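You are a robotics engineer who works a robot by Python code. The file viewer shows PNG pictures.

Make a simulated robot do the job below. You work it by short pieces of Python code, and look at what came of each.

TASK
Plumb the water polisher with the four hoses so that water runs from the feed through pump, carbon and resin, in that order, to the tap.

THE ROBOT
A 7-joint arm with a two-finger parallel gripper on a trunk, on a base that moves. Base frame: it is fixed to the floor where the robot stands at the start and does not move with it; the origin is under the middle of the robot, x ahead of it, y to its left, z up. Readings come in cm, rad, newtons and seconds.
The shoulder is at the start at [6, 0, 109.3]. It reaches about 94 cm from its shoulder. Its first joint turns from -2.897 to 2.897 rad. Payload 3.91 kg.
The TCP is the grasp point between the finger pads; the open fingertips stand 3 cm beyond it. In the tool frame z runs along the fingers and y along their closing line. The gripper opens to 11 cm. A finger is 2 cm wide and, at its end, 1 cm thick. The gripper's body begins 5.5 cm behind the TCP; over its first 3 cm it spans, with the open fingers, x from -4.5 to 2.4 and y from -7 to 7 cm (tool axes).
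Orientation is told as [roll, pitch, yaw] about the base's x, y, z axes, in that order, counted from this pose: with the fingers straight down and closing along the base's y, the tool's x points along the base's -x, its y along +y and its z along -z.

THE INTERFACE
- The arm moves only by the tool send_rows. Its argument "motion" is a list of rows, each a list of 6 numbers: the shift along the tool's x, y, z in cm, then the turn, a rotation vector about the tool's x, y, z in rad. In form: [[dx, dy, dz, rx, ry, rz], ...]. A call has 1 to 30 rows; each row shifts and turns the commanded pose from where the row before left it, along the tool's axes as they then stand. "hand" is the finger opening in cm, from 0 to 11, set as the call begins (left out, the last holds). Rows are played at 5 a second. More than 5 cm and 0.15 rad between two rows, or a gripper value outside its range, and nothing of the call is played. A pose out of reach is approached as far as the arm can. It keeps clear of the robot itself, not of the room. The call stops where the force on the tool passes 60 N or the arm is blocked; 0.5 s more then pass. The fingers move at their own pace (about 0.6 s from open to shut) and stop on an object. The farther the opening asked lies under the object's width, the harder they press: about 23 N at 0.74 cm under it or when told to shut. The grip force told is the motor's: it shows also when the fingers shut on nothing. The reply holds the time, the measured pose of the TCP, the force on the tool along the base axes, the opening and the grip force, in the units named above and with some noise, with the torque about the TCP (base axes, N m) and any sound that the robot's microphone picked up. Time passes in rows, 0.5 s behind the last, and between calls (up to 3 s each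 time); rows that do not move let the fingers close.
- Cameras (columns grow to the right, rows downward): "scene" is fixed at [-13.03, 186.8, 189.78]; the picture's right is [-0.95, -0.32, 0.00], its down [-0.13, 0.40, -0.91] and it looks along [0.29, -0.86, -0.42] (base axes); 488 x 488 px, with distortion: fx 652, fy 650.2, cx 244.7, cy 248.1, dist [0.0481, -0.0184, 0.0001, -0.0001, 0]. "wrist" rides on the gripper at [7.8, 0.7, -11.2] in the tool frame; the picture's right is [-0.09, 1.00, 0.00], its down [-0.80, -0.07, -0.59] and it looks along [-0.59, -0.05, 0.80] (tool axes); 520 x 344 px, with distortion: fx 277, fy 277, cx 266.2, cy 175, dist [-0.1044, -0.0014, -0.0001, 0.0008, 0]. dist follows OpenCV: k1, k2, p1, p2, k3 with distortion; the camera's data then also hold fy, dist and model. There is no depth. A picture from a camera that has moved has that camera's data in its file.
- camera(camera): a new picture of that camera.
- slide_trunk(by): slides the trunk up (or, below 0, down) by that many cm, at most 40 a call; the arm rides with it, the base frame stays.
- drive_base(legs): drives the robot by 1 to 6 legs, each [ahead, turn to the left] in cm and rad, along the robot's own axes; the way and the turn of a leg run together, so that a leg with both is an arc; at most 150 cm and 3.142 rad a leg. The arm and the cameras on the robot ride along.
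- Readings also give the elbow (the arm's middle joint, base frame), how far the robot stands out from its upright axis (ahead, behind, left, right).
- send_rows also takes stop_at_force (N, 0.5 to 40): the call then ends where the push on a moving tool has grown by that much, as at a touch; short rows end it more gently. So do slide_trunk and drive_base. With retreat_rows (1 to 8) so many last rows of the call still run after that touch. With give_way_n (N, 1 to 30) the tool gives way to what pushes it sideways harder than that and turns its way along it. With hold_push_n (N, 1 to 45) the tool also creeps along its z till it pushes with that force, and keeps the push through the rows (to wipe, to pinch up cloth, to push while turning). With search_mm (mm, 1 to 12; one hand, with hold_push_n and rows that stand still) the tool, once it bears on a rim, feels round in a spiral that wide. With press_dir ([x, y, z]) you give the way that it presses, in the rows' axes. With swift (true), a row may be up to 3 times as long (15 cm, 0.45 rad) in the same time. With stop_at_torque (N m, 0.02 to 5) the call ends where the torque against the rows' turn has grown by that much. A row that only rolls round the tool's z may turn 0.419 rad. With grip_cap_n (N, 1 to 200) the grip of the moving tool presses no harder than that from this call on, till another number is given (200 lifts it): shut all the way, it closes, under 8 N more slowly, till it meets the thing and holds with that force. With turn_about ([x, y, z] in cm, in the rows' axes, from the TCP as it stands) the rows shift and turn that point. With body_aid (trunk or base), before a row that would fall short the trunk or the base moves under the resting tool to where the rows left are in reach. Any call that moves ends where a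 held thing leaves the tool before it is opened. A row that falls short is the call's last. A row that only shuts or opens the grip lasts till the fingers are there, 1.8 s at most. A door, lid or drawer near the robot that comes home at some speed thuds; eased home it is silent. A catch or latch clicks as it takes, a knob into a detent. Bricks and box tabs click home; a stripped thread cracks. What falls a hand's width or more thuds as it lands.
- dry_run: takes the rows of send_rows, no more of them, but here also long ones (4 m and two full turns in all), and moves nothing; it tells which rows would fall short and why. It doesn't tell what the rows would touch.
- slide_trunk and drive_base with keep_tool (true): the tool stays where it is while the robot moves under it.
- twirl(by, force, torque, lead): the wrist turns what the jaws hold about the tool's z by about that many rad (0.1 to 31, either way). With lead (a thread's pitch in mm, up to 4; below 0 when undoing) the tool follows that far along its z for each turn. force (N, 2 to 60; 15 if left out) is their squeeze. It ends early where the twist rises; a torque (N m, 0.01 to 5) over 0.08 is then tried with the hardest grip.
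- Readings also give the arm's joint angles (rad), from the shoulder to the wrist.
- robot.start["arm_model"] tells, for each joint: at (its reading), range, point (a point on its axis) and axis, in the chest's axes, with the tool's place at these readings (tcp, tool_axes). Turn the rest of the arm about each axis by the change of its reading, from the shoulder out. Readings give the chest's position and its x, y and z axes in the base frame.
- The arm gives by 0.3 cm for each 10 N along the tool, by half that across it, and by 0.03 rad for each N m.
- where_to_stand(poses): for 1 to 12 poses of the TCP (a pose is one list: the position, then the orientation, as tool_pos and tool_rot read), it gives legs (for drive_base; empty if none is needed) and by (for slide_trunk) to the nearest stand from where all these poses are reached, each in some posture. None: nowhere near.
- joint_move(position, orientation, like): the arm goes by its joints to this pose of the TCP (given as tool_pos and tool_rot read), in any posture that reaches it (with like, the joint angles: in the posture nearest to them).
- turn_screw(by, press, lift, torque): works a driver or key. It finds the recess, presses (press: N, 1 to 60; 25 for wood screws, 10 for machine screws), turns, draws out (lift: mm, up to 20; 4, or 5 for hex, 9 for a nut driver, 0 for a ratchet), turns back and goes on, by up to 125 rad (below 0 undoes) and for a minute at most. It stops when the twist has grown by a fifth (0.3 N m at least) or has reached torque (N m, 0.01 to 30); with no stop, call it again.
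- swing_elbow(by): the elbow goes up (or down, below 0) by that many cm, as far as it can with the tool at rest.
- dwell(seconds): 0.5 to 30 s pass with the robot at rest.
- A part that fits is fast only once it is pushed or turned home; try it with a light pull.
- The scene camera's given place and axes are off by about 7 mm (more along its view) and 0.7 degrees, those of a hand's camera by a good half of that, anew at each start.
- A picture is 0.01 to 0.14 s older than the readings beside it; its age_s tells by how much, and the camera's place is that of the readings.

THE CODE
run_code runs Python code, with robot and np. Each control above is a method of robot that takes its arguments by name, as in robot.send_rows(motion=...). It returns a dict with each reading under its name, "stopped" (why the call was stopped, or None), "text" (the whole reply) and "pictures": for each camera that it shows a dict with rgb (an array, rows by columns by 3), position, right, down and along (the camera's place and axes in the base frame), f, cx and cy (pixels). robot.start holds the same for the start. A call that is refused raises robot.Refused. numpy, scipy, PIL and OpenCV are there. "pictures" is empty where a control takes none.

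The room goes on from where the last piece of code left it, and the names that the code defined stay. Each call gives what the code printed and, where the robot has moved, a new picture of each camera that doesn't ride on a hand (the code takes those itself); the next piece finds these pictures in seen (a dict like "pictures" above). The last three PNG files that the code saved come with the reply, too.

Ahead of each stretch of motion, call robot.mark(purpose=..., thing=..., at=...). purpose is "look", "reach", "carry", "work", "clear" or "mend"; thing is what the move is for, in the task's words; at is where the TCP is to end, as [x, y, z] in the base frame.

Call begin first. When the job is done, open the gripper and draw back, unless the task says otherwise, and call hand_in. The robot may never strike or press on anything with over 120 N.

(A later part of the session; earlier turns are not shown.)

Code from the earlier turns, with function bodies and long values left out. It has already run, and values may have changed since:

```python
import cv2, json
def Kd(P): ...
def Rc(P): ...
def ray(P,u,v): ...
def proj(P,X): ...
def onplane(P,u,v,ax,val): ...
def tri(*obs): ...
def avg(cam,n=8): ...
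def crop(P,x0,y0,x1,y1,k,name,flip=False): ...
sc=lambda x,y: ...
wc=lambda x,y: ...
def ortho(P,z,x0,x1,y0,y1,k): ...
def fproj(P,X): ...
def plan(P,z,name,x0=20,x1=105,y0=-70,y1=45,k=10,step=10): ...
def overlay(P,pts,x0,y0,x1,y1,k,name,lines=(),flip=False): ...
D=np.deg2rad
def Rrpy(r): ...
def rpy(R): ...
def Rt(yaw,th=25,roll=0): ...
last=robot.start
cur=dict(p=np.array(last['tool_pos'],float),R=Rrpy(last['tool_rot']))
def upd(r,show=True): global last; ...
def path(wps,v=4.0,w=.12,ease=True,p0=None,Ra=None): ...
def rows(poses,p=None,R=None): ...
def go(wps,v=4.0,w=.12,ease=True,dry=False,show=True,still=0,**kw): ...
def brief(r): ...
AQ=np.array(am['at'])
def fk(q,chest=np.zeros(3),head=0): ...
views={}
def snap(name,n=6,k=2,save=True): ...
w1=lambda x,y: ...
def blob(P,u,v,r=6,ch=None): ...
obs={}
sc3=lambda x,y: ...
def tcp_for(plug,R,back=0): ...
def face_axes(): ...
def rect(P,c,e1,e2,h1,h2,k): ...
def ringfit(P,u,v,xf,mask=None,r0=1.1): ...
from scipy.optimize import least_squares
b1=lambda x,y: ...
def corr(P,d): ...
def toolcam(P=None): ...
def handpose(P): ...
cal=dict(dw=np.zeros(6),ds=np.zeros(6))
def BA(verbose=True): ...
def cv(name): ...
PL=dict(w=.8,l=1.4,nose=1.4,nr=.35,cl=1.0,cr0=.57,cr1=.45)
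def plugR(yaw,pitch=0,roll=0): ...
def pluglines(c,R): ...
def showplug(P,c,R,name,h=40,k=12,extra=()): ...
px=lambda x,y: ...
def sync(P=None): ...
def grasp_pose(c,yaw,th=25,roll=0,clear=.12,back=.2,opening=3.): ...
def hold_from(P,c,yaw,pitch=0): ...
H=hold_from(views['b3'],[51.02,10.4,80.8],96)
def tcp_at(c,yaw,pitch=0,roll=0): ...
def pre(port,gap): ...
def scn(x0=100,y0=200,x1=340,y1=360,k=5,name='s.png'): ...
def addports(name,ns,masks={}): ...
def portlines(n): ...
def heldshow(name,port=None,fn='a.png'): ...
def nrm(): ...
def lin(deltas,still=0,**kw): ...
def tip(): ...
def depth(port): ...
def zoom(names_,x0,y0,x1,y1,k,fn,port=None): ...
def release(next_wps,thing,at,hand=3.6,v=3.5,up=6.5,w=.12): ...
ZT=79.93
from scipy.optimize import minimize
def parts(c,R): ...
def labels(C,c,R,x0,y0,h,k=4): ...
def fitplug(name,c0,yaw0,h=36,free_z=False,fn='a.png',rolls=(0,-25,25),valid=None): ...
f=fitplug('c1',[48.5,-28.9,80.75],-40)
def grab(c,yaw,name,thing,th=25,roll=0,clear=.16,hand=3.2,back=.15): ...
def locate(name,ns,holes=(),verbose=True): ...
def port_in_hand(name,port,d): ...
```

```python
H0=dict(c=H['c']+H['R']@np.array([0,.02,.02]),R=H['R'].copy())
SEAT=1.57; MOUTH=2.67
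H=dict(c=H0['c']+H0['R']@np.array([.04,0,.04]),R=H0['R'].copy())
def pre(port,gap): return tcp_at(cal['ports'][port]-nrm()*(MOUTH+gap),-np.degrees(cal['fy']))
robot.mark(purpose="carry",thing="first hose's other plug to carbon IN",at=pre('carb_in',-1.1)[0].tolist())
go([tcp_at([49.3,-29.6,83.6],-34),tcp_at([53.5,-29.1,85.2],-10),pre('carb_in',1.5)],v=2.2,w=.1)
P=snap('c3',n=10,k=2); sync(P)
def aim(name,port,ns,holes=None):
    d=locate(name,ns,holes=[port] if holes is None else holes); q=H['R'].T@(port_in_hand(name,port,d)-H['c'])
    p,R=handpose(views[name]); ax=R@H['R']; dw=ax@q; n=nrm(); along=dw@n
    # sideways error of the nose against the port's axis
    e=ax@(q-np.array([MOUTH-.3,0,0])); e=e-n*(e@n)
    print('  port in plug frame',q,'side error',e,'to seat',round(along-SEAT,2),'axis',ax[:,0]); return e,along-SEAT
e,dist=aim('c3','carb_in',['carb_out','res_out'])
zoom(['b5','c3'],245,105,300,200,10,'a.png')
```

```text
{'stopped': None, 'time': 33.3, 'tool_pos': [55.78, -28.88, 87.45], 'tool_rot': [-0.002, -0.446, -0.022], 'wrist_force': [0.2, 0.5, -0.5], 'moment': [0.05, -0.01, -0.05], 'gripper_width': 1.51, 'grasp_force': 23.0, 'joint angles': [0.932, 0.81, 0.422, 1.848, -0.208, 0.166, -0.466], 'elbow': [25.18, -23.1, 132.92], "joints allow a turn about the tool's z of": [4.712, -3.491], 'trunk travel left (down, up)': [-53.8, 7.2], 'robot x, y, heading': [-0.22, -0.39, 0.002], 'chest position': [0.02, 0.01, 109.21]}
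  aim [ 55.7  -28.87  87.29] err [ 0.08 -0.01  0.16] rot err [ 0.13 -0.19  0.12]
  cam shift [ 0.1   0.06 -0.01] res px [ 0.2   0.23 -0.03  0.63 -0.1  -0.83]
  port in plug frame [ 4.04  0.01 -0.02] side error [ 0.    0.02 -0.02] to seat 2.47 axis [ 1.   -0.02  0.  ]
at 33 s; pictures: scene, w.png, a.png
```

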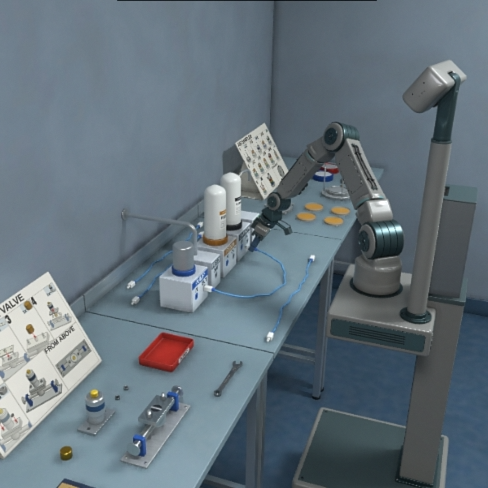

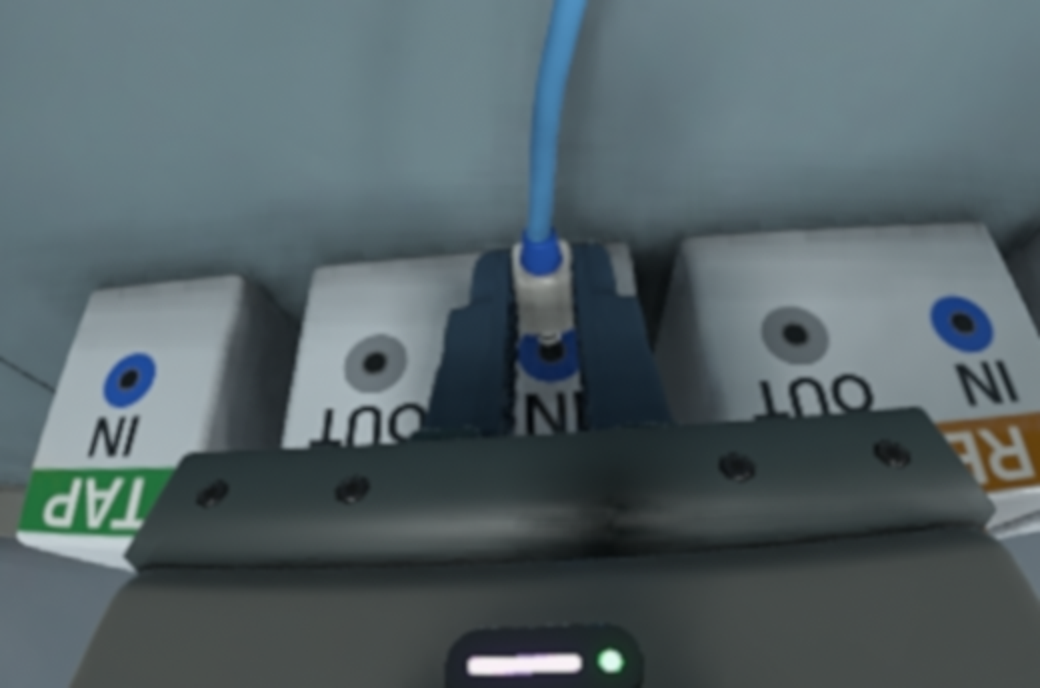

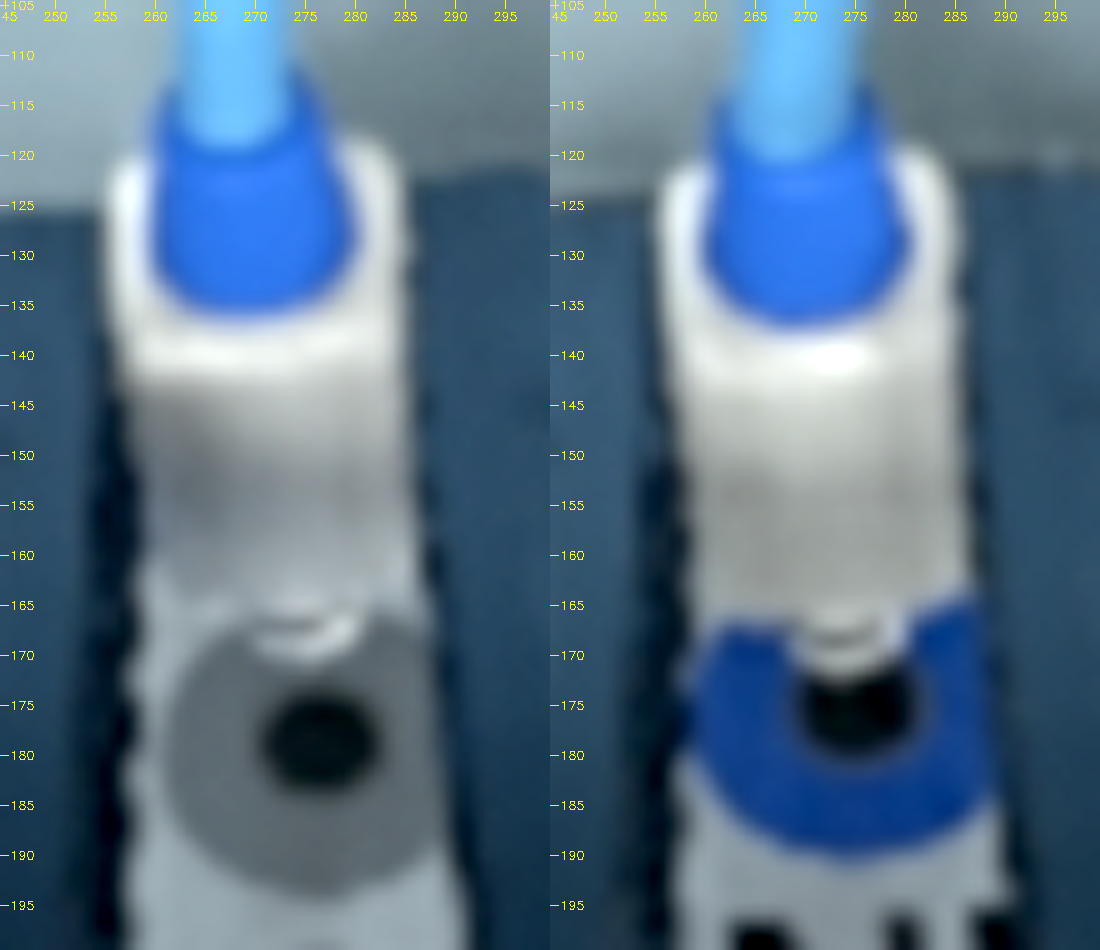

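```python
addports('c3',['tap_in','carb_out','res_out','res_in']); BA(False)
H=dict(c=H0['c']+H0['R']@np.array([.05,-.04,.06]),R=H0['R'].copy())
e,dist=aim('c3','carb_in',['tap_in','carb_out','res_out','res_in'],holes=[])
def push(e,dist,port,thing,over=.75,F=21):
    n=nrm(); robot.mark(purpose="work",thing=thing,at=(cur['p']+n*dist+e).tolist())
    a=dist-1.1-.25; k=max(2,int(np.ceil(a/.45))); b=1.35+over; j=int(np.ceil(b/.2))
    r=lin([(n*a+e)/k]*k+[n*b/j]*j,stop_at_force=F); depth(port); return r
r=push(e,dist,'carb_in',"push the plug into carbon IN")
P=snap('c4',n=8,k=2); aim('c4','carb_in',['carb_out','res_out'],holes=[]); zoom(['b8','c4'],245,105,300,200,8,'a.png')
```

```text
tap_in pred [ 65.41 189.75] seen [ 64.16 189.5 ] r 1.167 res 0.008 -> [ 60.76 -45.68  84.79]
carb_out pred [188.67 181.82] seen [187.21 181.16] r 1.183 res 0.006 -> [ 61.01 -35.42  84.75]
res_out pred [397.41 168.18] seen [397.07 167.04] r 1.191 res 0.004 -> [ 61.37 -20.4   84.72]
res_in pred [481.07 162.63] seen [480.57 161.36] r 1.19 res 0.006 -> [ 61.52 -13.96  84.71]
dw [-0.24 -0.11  0.07] [ 0.22 -0.07 -0.04] sd [0.05 0.08 0.05] [0.07 0.08 0.06] ds [ 0.41 -0.05  0.32] [ 0.18 -0.06  0.54] face 61.860578291915495 1.4649793600874579 84.78686923766118 [0.04 0.   0.09]
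{'tap_in': array([ 60.69, -45.6 ,  84.79]), 'carb_out': array([ 60.96, -35.38,  84.79]), 'carb_in': array([ 61.12, -28.99,  84.79]), 'res_out': array([ 61.34, -20.42,  84.79]), 'res_in': array([ 61.5 , -14.  ,  84.79]), 'feed_out': array([61.76, -3.75, 84.79]), 'pump_out': array([62.03,  6.57, 84.79]), 'pump_in': array([62.19, 12.97, 84.79])}
  cam shift [0.02 0.03 0.02] res px [ 0.01 -0.42 -0.   -0.11 -0.03  0.19  0.07  0.32]
  port in plug frame [ 4.06  0.04 -0.1 ] side error [ 0.    0.05 -0.09] to seat 2.49 axis [ 1.   -0.02  0.  ]
{'stopped': None, 'time': 36.3, 'tool_pos': [58.39, -29.09, 87.43], 'tool_rot': [-0.005, -0.429, -0.024], 'wrist_force': [-15.2, 1.3, 4.9], 'moment': [0.03, 0.24, 0.0], 'gripper_width': 1.51, 'grasp_force': 23.5, 'heard': 'snap'}
  tip depth 0.91 side -0.06 up 0.13
  cam shift [ 0.1   0.02 -0.08] res px [ 0.16  0.05 -0.13 -0.07]
  port in plug frame [ 1.54  0.03 -0.06] side error [ 0.    0.03 -0.04] to seat -0.03 axis [ 1.   -0.03 -0.01]
at 36 s; pictures: scene, w.png, a.png
```

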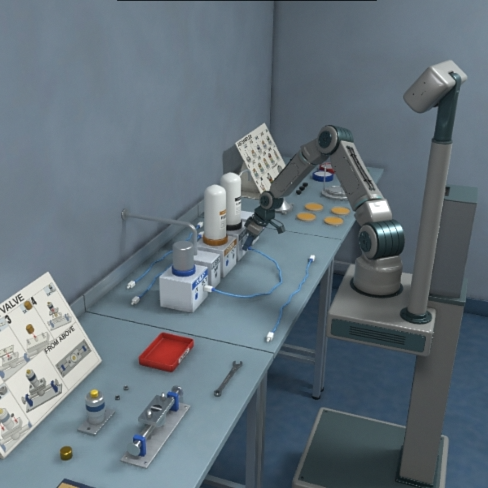

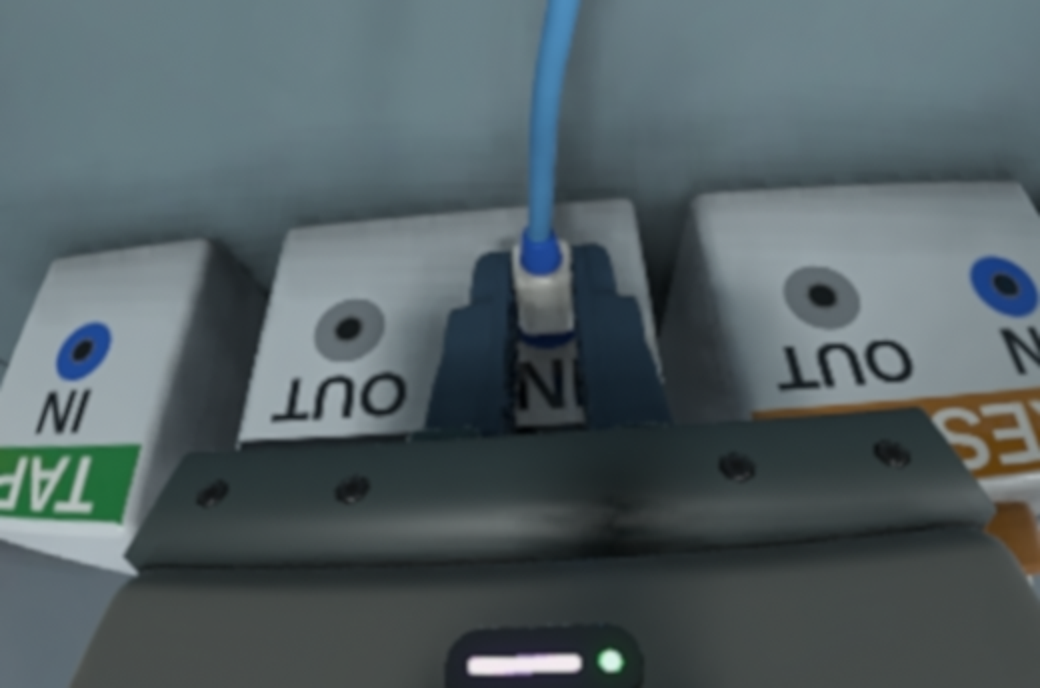

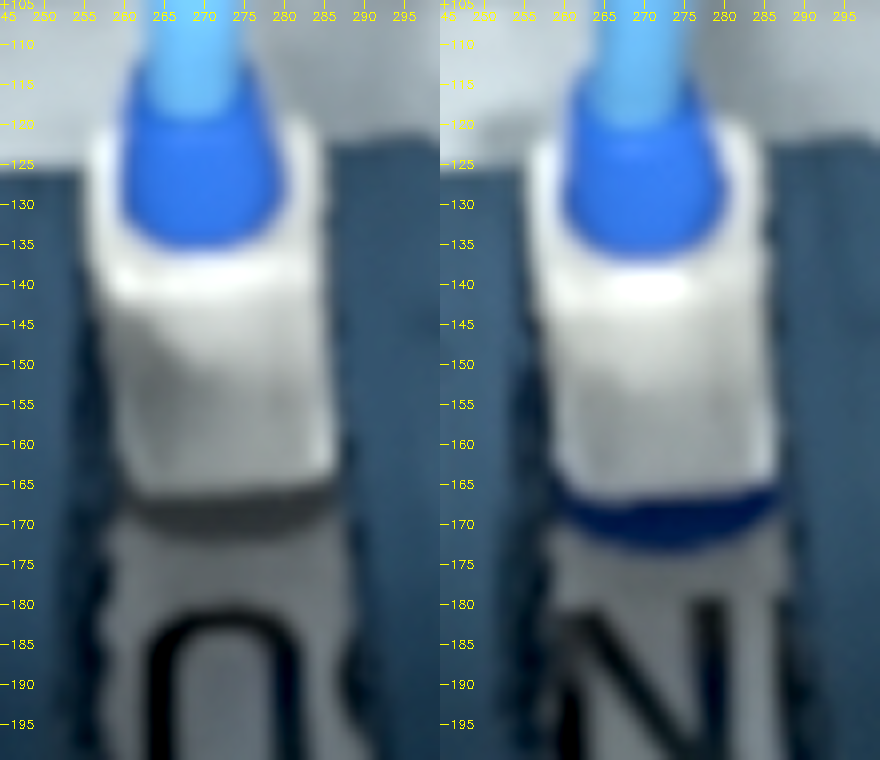

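```python
def pull(port,F=6):
    n=nrm(); f=-np.array(last['wrist_force'])@n; d=(f+F)*.046
    r=lin([-n*d/5+[0,0,.01]]*5,still=3); depth(port); return r
pull('carb_in')
P=snap('c5',n=6,save=False); aim('c5','carb_in',['carb_out','res_out'],holes=[])
Sx=scn(); plan(Sx,80.7,'p.png')
```

```text
{'stopped': None, 'time': 38.0, 'tool_pos': [58.35, -29.07, 87.38], 'tool_rot': [-0.01, -0.443, -0.023], 'wrist_force': [4.0, -2.6, -0.5], 'mean force': [3.59, -2.58, -0.29], 'moment': [-0.09, -0.01, -0.09], 'gripper_width': 1.51, 'grasp_force': 23.1}
  tip depth 1.04 side -0.17 up 0.06
  cam shift [-0.01  0.14 -0.02] res px [ 0.07 -0.04  0.06  0.  ]
  port in plug frame [ 1.53  0.03 -0.04] side error [ 0.    0.03 -0.04] to seat -0.04 axis [ 1.   -0.03  0.  ]
at 38 s; pictures: scene, s.png, p.png
```

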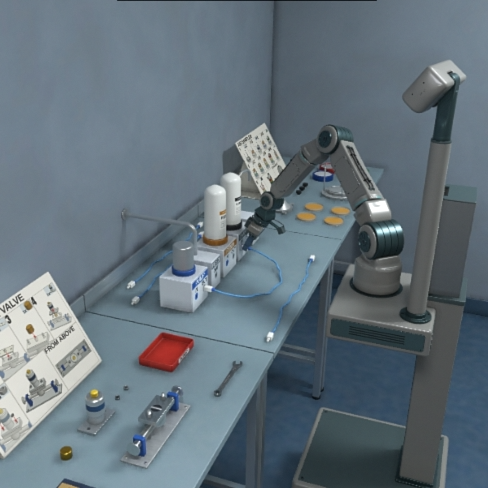

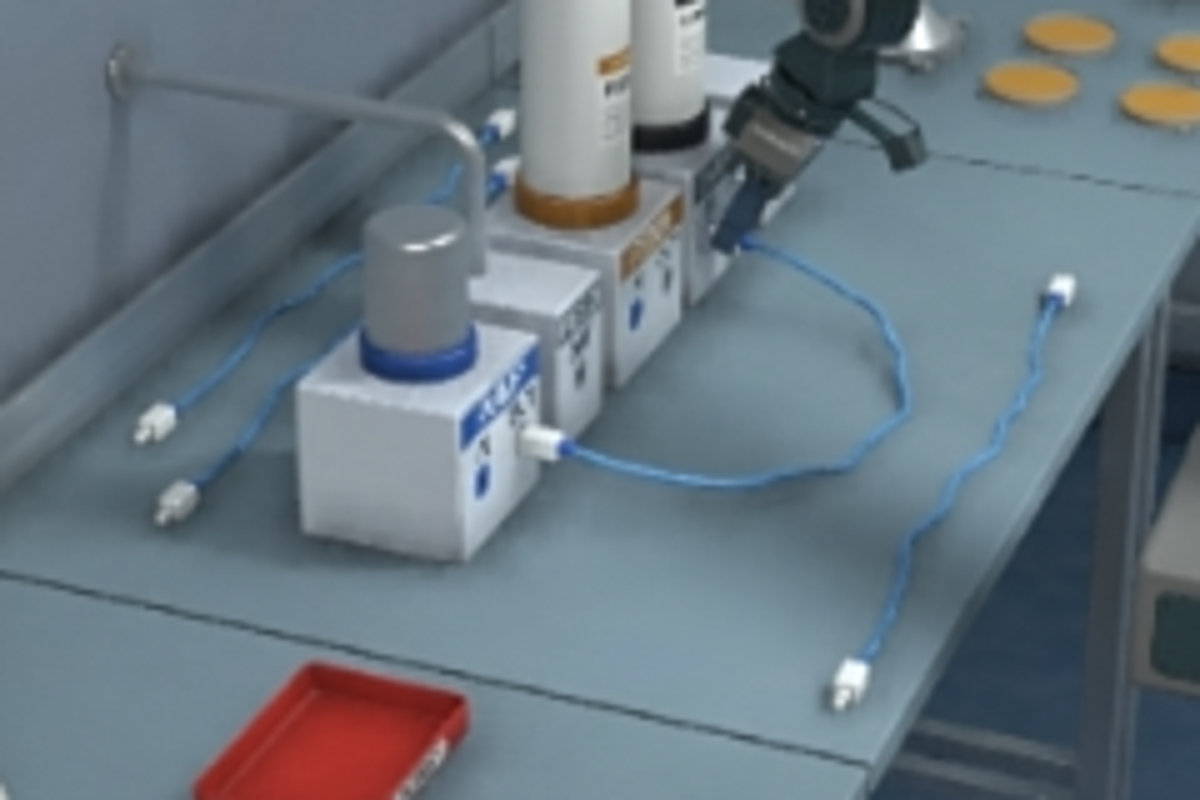

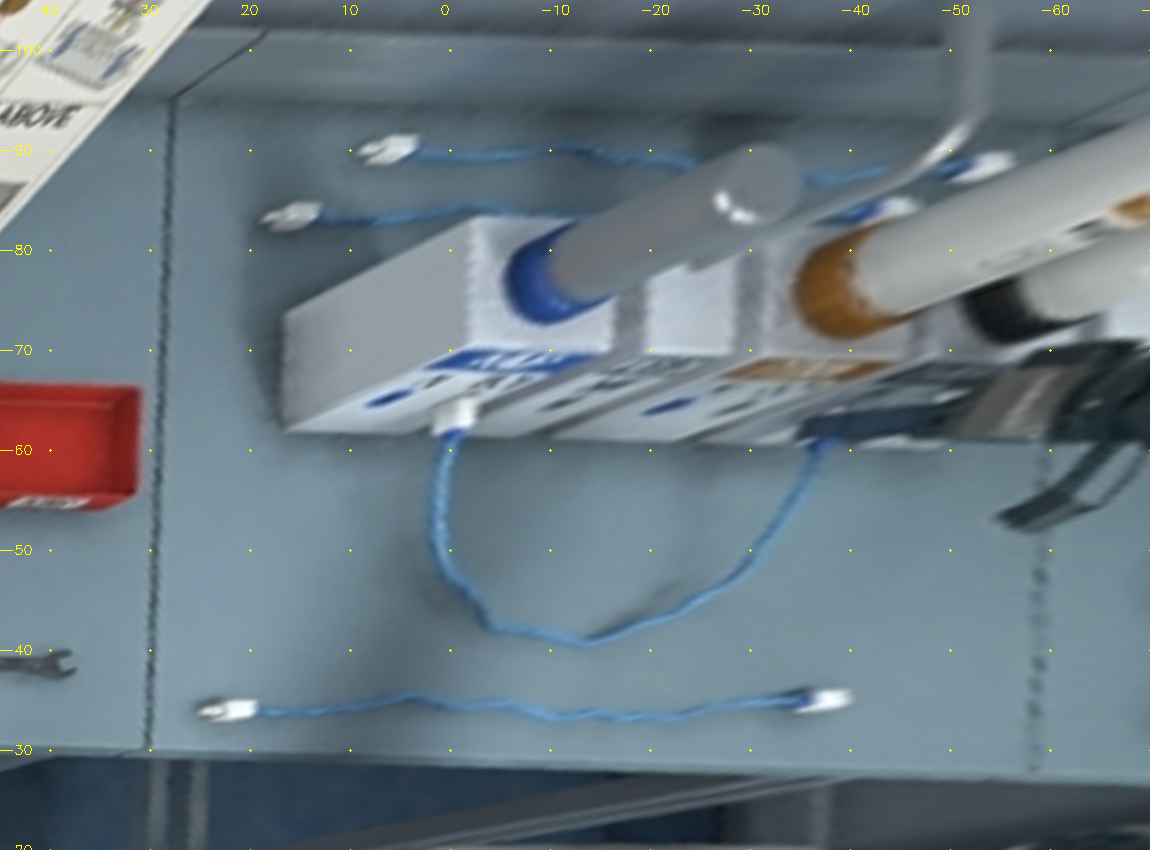

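```python
pg,Rg=grasp_pose([35.3,-37.4,80.72],-89)
release([([45,-32,94],Rt(-45,25)),(pg-Rg[:,2]*4.5,Rg)],"right plug of the second hose",pg)
P=snap('d1',k=2); f=fitplug('d1',[35.3,-37.4,80.75],-89)
```

```text
{'stopped': None, 'time': 42.9, 'tool_pos': [35.16, -34.05, 87.45], 'tool_rot': [-0.001, -0.437, -1.549], 'wrist_force': [0.1, 0.7, 0.5], 'moment': [0.01, 0.0, -0.01], 'gripper_width': 3.61, 'grasp_force': 0.1, 'joint angles': [0.241, 0.693, -0.559, 2.241, 0.41, 0.01, 0.501], 'elbow': [31.27, -8.09, 136.46], "joints allow a turn about the tool's z of": [4.887, -6.283], 'trunk travel left (down, up)': [-53.8, 7.2], 'robot x, y, heading': [-0.22, -0.39, 0.002], 'chest position': [0.05, 0.11, 109.28]}
  aim [ 35.24 -34.15  87.27] got [ 35.11 -34.11  87.36]
plug [ 35.14 -37.71  80.74] yaw roll pitch [-89.94  -0.41   0.08] cost 58.0
at 43 s; pictures: scene, w.png, a.png
```

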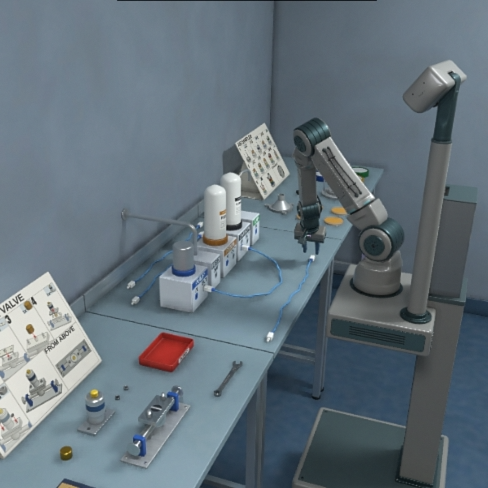

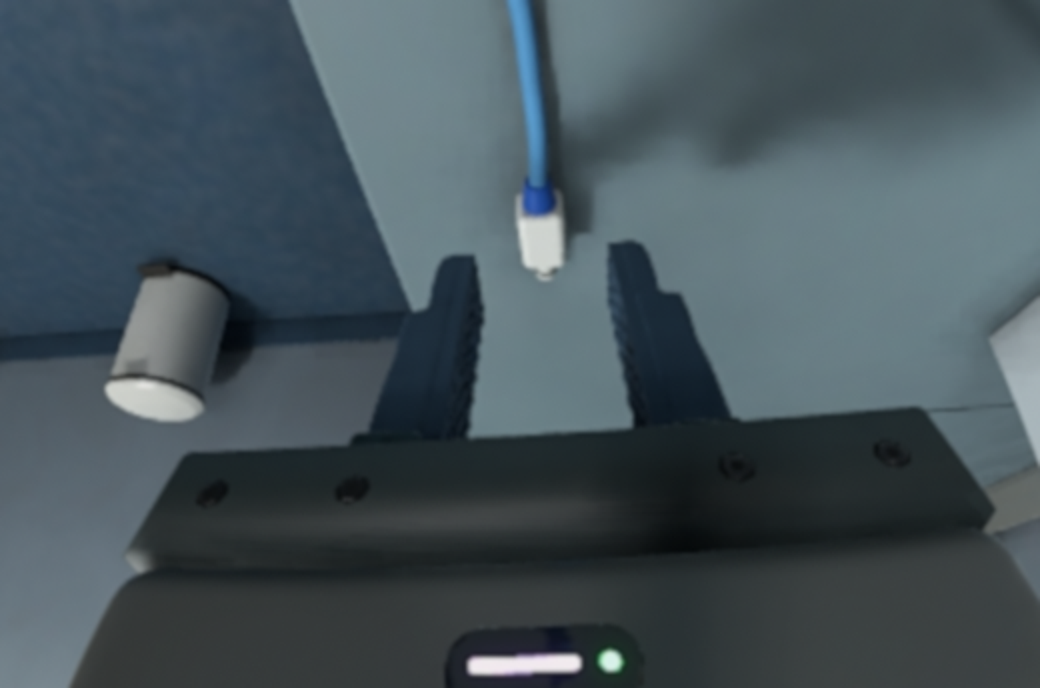

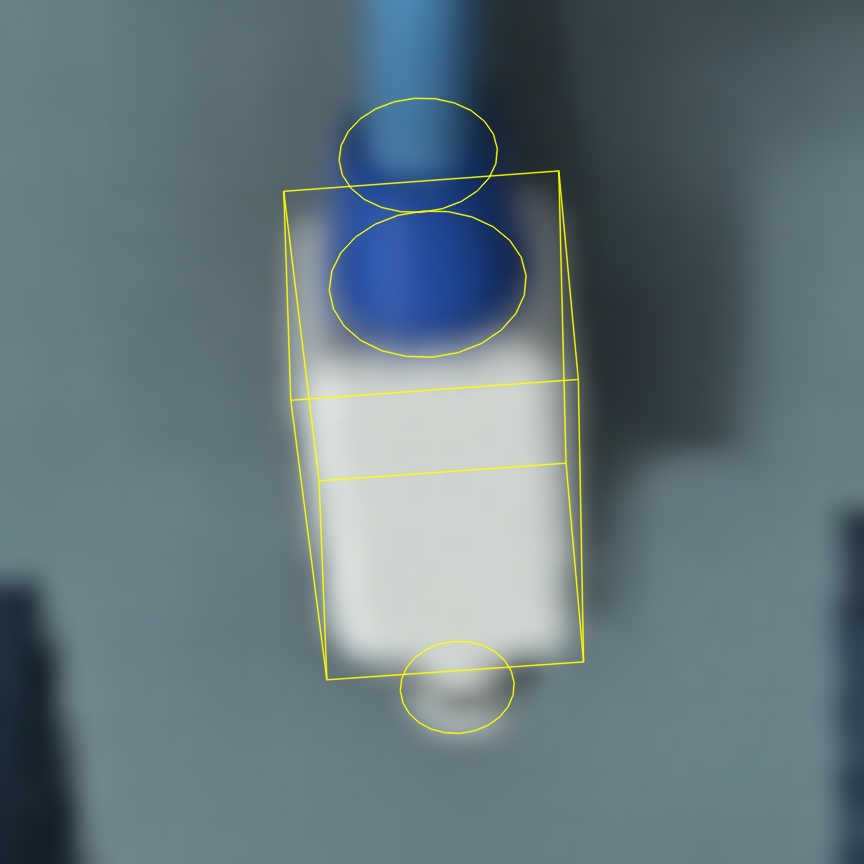

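```python
sync(views['d1'])
ok=grab(f[0],f[1],'d2',"right plug of the second hose")
if ok and 1.4<last['gripper_width']<1.65:
    H=dict(c=H0['c']+H0['R']@np.array([.03,0,.02]),R=H0['R'].copy())
    robot.mark(purpose="carry",thing="second hose's plug to tap IN",at=pre('tap_in',-1.1)[0].tolist())
    go([tcp_at([36,-39.5,84],-82),tcp_at([41,-44.5,86],-52),tcp_at([50,-45.8,85.5],-16),pre('tap_in',1.5)],v=3,w=.12)
    P=snap('d3',n=10,k=2); sync(P)
    zoom(['b5','c3','d3'],245,105,300,200,9,'a.png')
    e,dist=aim('d3','tap_in',['carb_out'],holes=[])
    Sx=scn()
```

```text
aim [ 35.14 -36.39  83.23] err [ 0.07 -0.03  0.15] rot err [ 0.08 -0.36 -0.01]
  stopped None [0.5, -0.1, -0.4] [35.21, -36.42, 83.38] [ 35.32 -36.4   83.2 ]
{'stopped': None, 'time': 46.0, 'tool_pos': [35.22, -36.4, 83.39], 'tool_rot': [0.007, -0.435, -1.573], 'wrist_force': [-0.3, -0.1, -0.8], 'mean force': [-0.06, -0.14, -0.06], 'moment': [-0.05, 0.02, 0.02], 'gripper_width': 1.5, 'grasp_force': 23.1, 'joint angles': [0.379, 0.796, -0.447, 2.169, 0.407, -0.056, 0.504], 'elbow': [32.65, -12.64, 133.7], "joints allow a turn about the tool's z of": [3.665, -5.585], 'trunk travel left (down, up)': [-53.8, 7.2], 'robot x, y, heading': [-0.22, -0.39, 0.002], 'chest position': [0.04, 0.09, 109.28]}
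{'stopped': None, 'time': 49.4, 'tool_pos': [55.05, -45.52, 87.29], 'tool_rot': [-0.005, -0.439, -0.025], 'wrist_force': [0.8, -0.2, -0.5], 'moment': [-0.01, 0.01, 0.01], 'gripper_width': 1.5, 'grasp_force': 22.5, 'joint angles': [1.201, 1.056, 0.604, 1.4, -0.367, 0.51, -0.625], 'elbow': [20.57, -31.44, 125.54], "joints allow a turn about the tool's z of": [4.538, -2.793], 'trunk travel left (down, up)': [-53.8, 7.2], 'robot x, y, heading': [-0.22, -0.39, 0.002], 'chest position': [0.03, 0.07, 109.28]}
  aim [ 55.24 -45.51  87.28] err [-0.19 -0.01  0.01] rot err [-0.01  0.21 -0.03]
  cam shift [-0.02 -0.03 -0.06] res px [-0.03 -0.06]
  port in plug frame [ 4.33 -0.01  0.17] side error [-0.   -0.01  0.16] to seat 2.76 axis [ 1.   -0.03 -0.01]
at 49 s; pictures: scene, w.png, a.png, s.png
```

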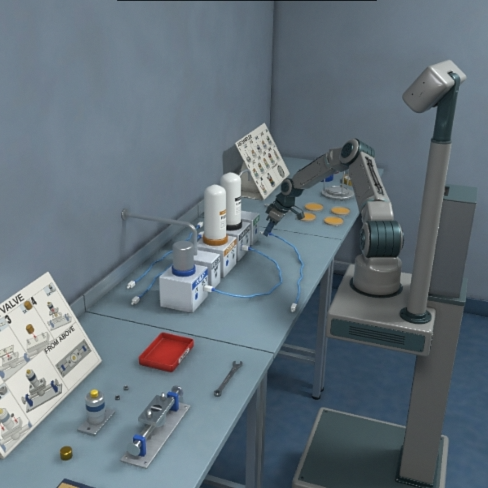

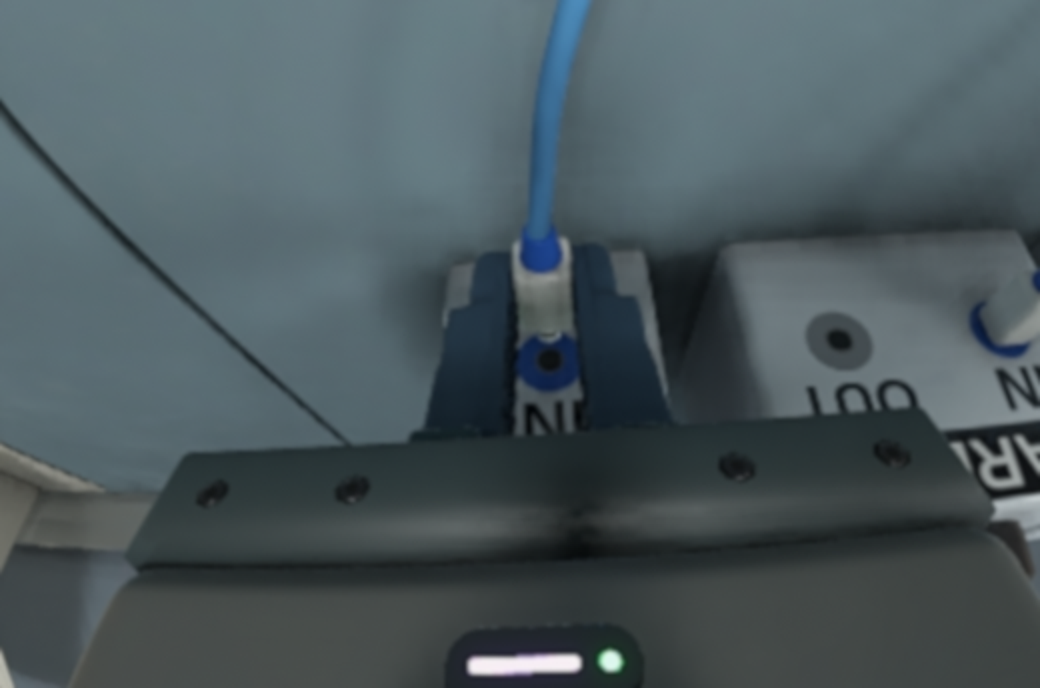

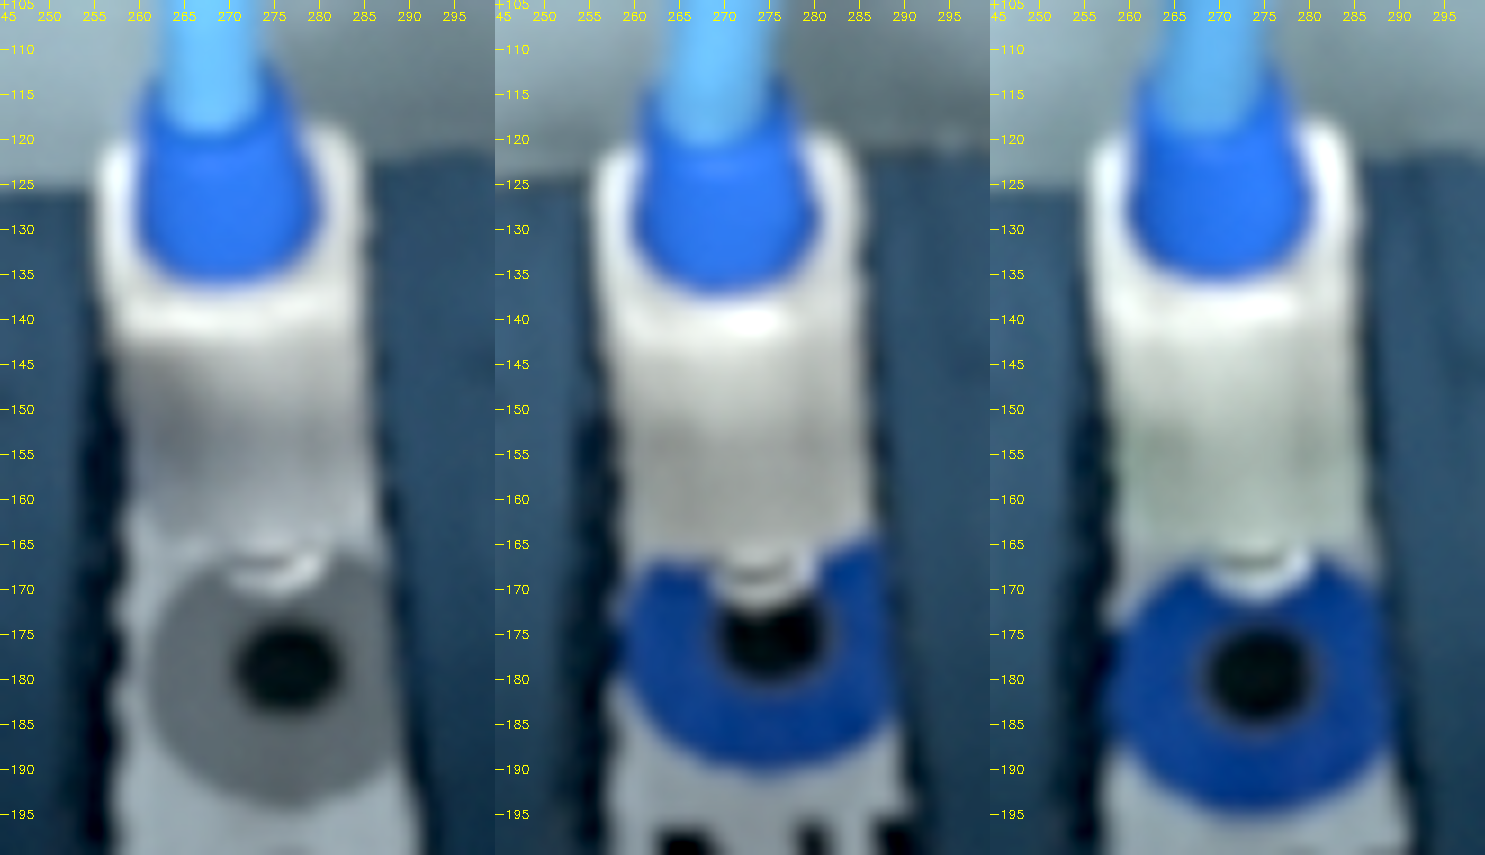

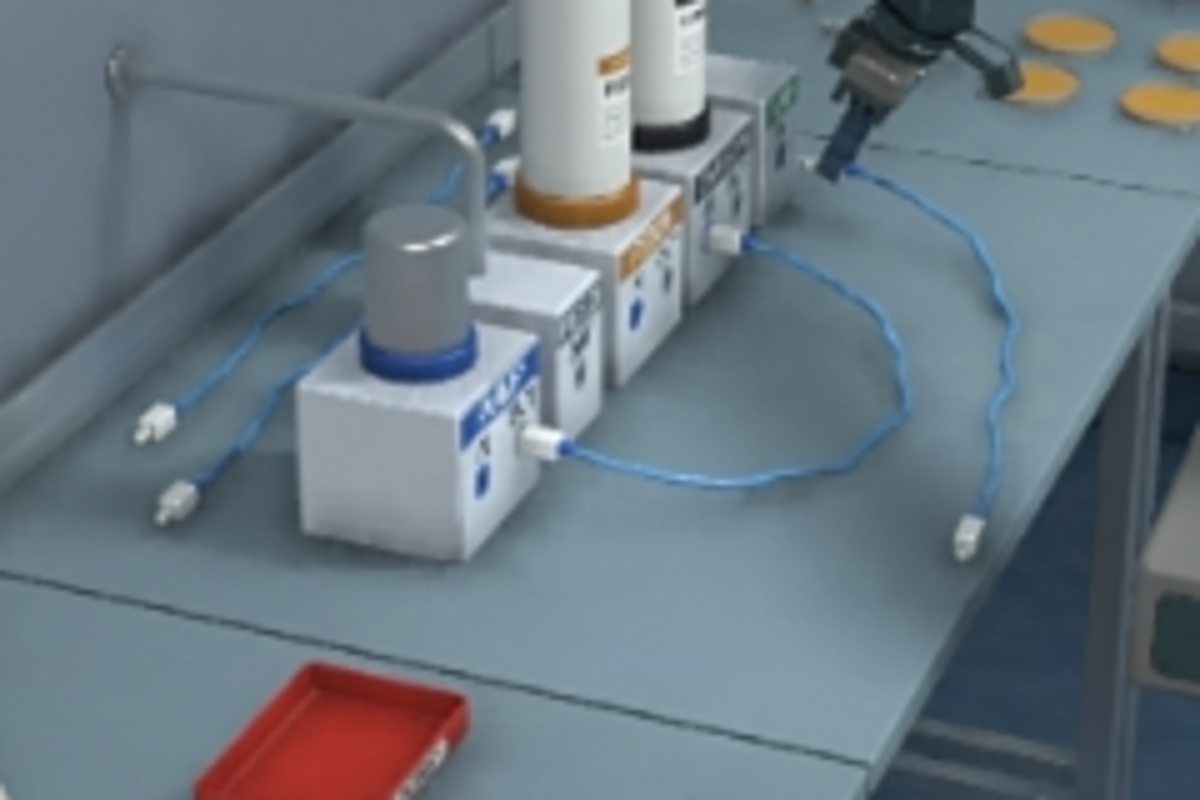

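```python
H=dict(c=H0['c']+H0['R']@np.array([0,-.03,-.01]),R=H0['R'].copy())
e,dist=aim('d3','tap_in',['carb_out'])
r=push(e,dist,'tap_in',"push the plug into tap IN")
P=snap('d4',n=8,k=2); e2,d2=aim('d4','tap_in',['carb_out'],holes=[])
if 'snap' in str(r.get('heard')) and d2<.15:
    pull('tap_in',7); snap('d5',n=6,save=False); aim('d5','tap_in',['carb_out'],holes=[]); zoom(['b8','d4','d5'],245,105,300,200,8,'a.png')
Sx=scn(); plan(Sx,80.7,'p.png')
```

```text
cam shift [ 0.08  0.03 -0.08] res px [-0.23 -0.43  0.25  0.39]
  port in plug frame [ 4.27 -0.03  0.22] side error [-0.   -0.04  0.2 ] to seat 2.7 axis [ 1.   -0.03 -0.01]
{'stopped': None, 'time': 52.6, 'tool_pos': [58.07, -45.71, 87.48], 'tool_rot': [-0.005, -0.43, -0.029], 'wrist_force': [-11.9, 1.9, 2.4], 'moment': [0.01, 0.2, 0.04], 'gripper_width': 1.5, 'grasp_force': 23.2, 'heard': 'snap'}
  tip depth 1.13 side -0.12 up 0.08
  cam shift [-0.08  0.04 -0.08] res px [ 0.03 -0.09]
  port in plug frame [ 1.49  0.07 -0.02] side error [ 0.    0.08 -0.01] to seat -0.08 axis [ 1.   -0.03 -0.01]
{'stopped': None, 'time': 54.3, 'tool_pos': [58.04, -45.69, 87.44], 'tool_rot': [-0.009, -0.44, -0.029], 'wrist_force': [3.9, -2.6, 0.0], 'mean force': [3.65, -3.89, -0.68], 'moment': [-0.11, -0.07, -0.1], 'gripper_width': 1.5, 'grasp_force': 23.5}
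  tip depth 0.99 side -0.1 up 0.17
  cam shift [-0.03 -0.05 -0.09] res px [-0.05 -0.08]
  port in plug frame [ 1.59  0.15 -0.08] side error [ 0.    0.15 -0.08] to seat 0.02 axis [ 1.   -0.03 -0.  ]
at 54 s; pictures: scene, a.png, s.png, p.png
```

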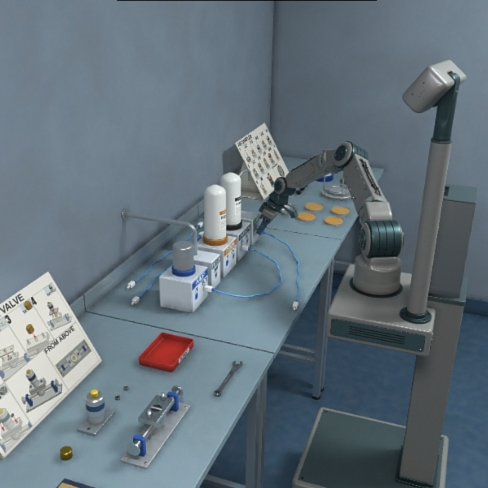

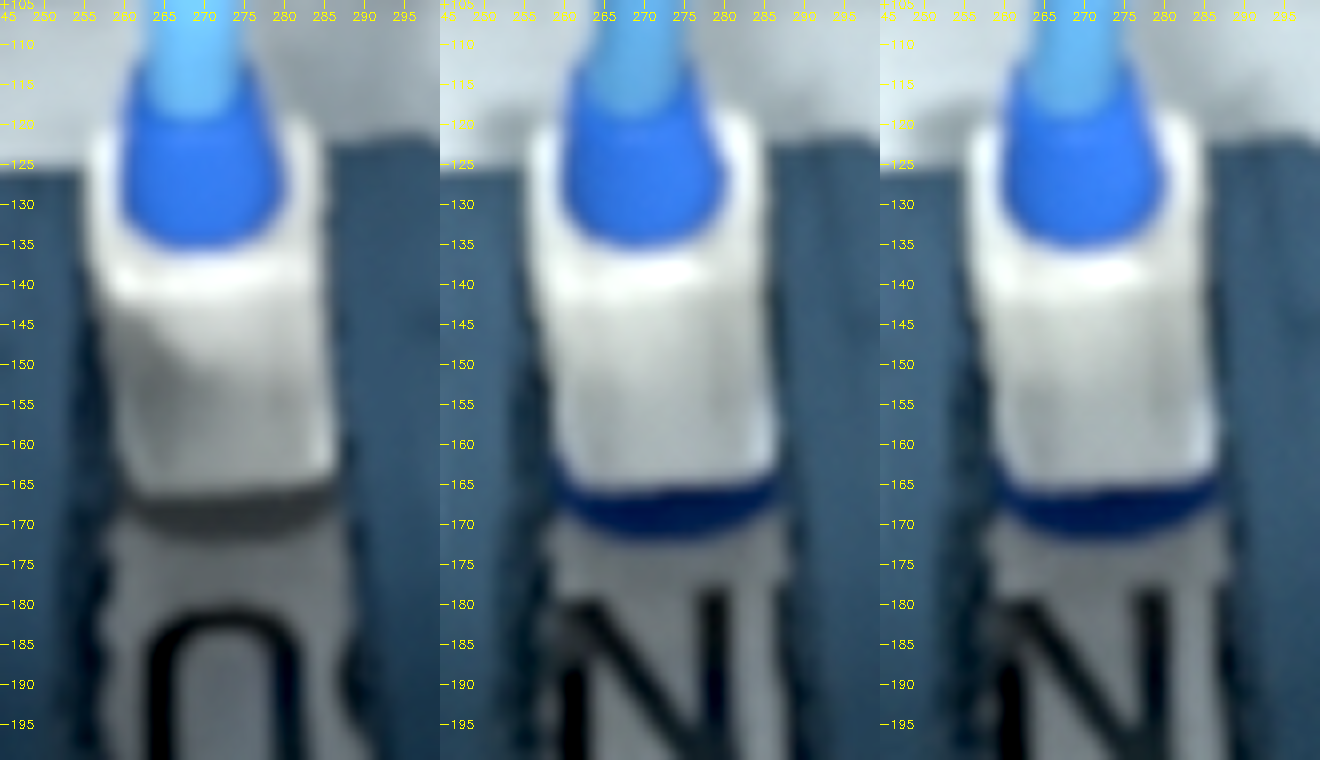

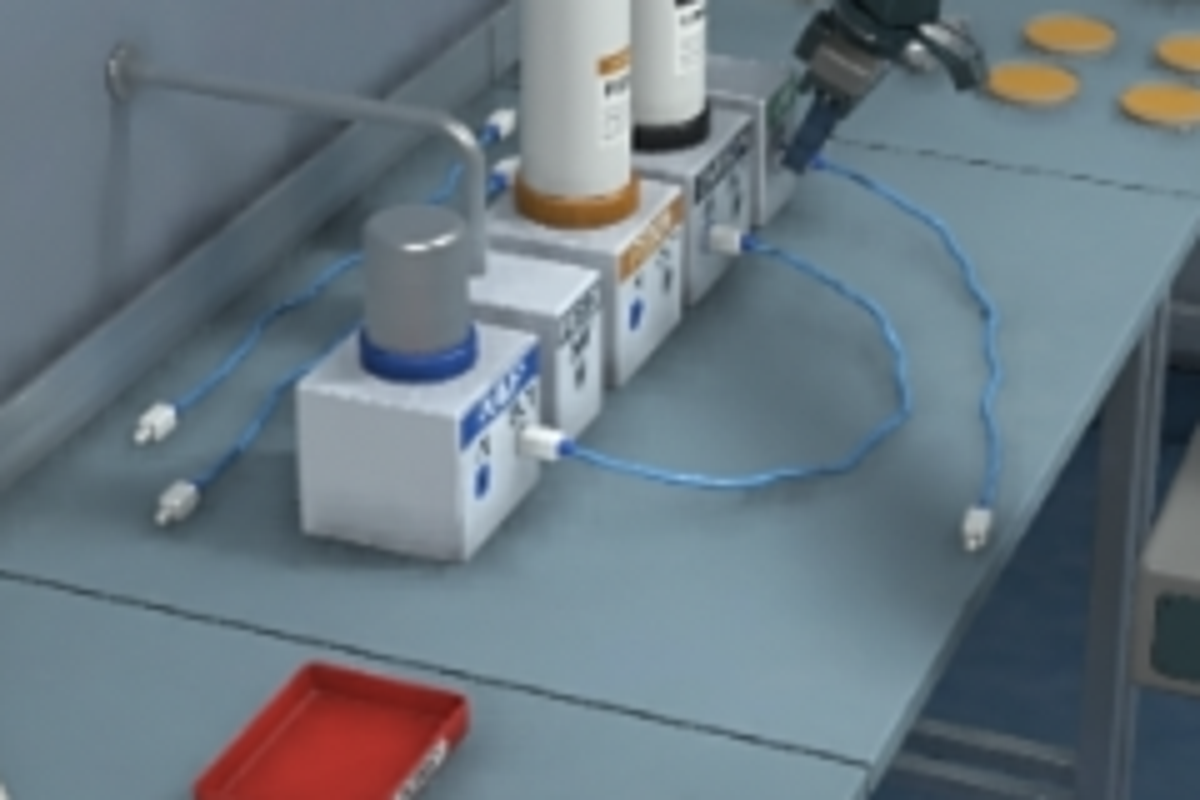

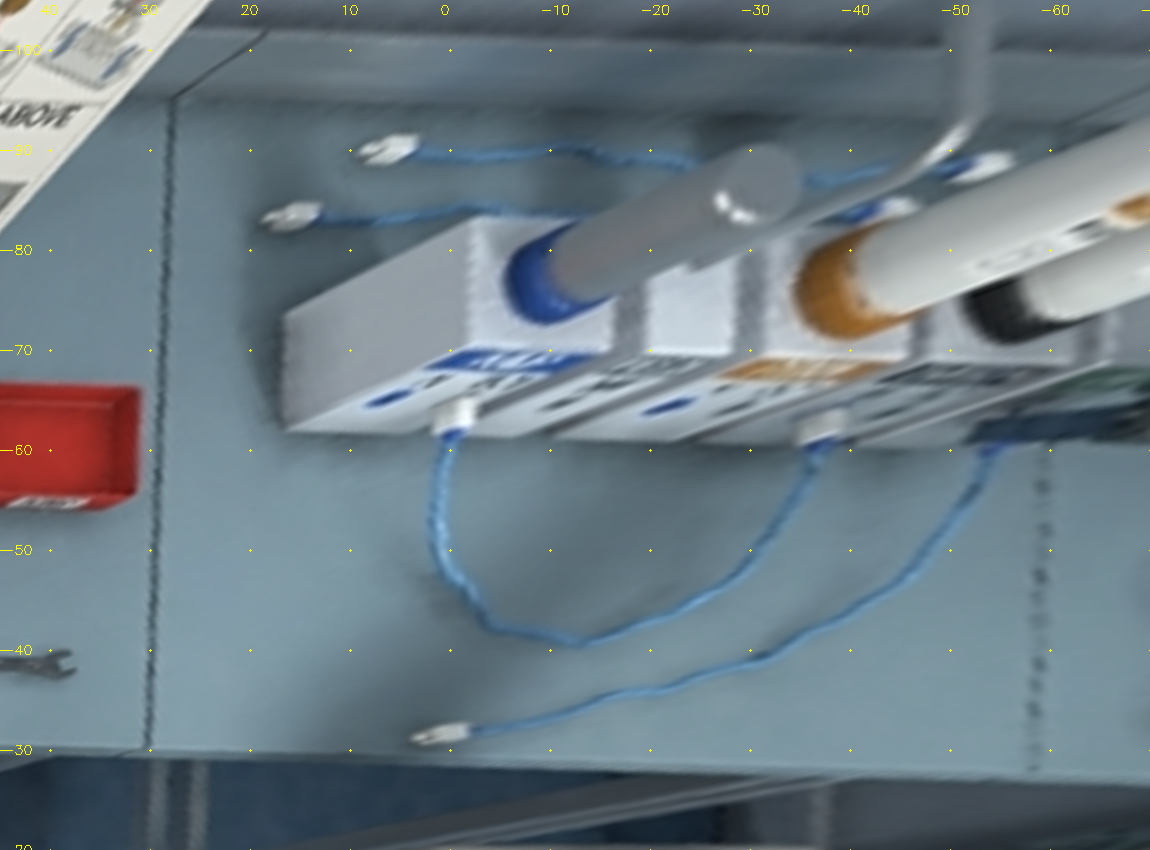

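```python
pg,Rg=grasp_pose([31.6,.7,80.72],100)
wps=[(cur['p']-cur['R'][:,2]*6.5,cur['R']),([43,-22,97],Rt(45,25)),(pg-Rg[:,2]*4.5,Rg)]
ps=go(wps+[(pg,Rg)],dry=True)
def wrist_of(p,R): return p-R[:,2]*20.5
print(np.linalg.norm(wrist_of(pg,Rg)-[6,0,109.3]),np.linalg.norm(wrist_of(pg-Rg[:,2]*4.5,Rg)-[6,0,109.3]))
q=AQ.copy()
for q4 in(2.3,2.4,2.5,2.565):
    q[3]=q4; print(q4,np.linalg.norm(fk(q)[2][5]-fk(q)[2][1]))
```

```text
21 every row is in reach
29.8010714143665 29.988727470928467
2.3 36.812859267368424
2.4 33.605302146712525
2.5 30.316932078286957
2.565 28.140568555794495
at 54 s; pictures: scene
```

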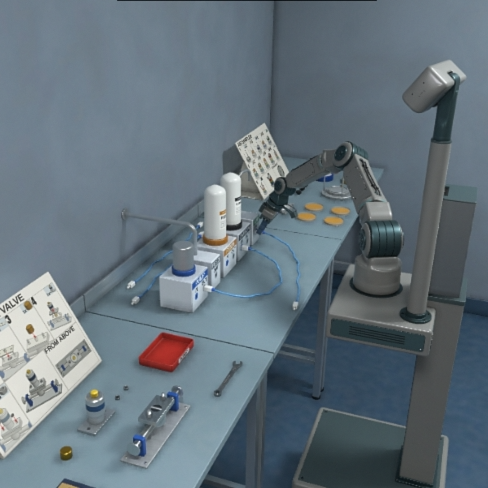

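```python
release([([43,-22,97],Rt(45,25)),(pg-Rg[:,2]*4.5,Rg)],"other plug of the second hose",pg,v=4)
P=snap('e1',k=2); f=fitplug('e1',[31.6,.7,80.75],100)
```

```text
{'stopped': None, 'time': 59.5, 'tool_pos': [31.93, -2.5, 87.24], 'tool_rot': [0.004, -0.437, 1.745], 'wrist_force': [0.0, 0.8, 0.3], 'moment': [0.03, 0.0, 0.01], 'gripper_width': 3.58, 'grasp_force': 0.1, 'joint angles': [1.255, 0.84, 0.977, 2.513, -0.744, 0.452, -1.401], 'elbow': [18.17, -27.25, 132.93], "joints allow a turn about the tool's z of": [6.283, -2.094], 'trunk travel left (down, up)': [-53.8, 7.2], 'robot x, y, heading': [-0.22, -0.39, 0.002], 'chest position': [-0.07, -0.03, 109.31]}
  aim [32.17 -2.5  87.27] got [31.84 -2.62 87.21]
plug [31.47  0.05 80.74] yaw roll pitch [97.64  1.11  0.05] cost 190.8
at 59 s; pictures: scene, w.png, a.png
```

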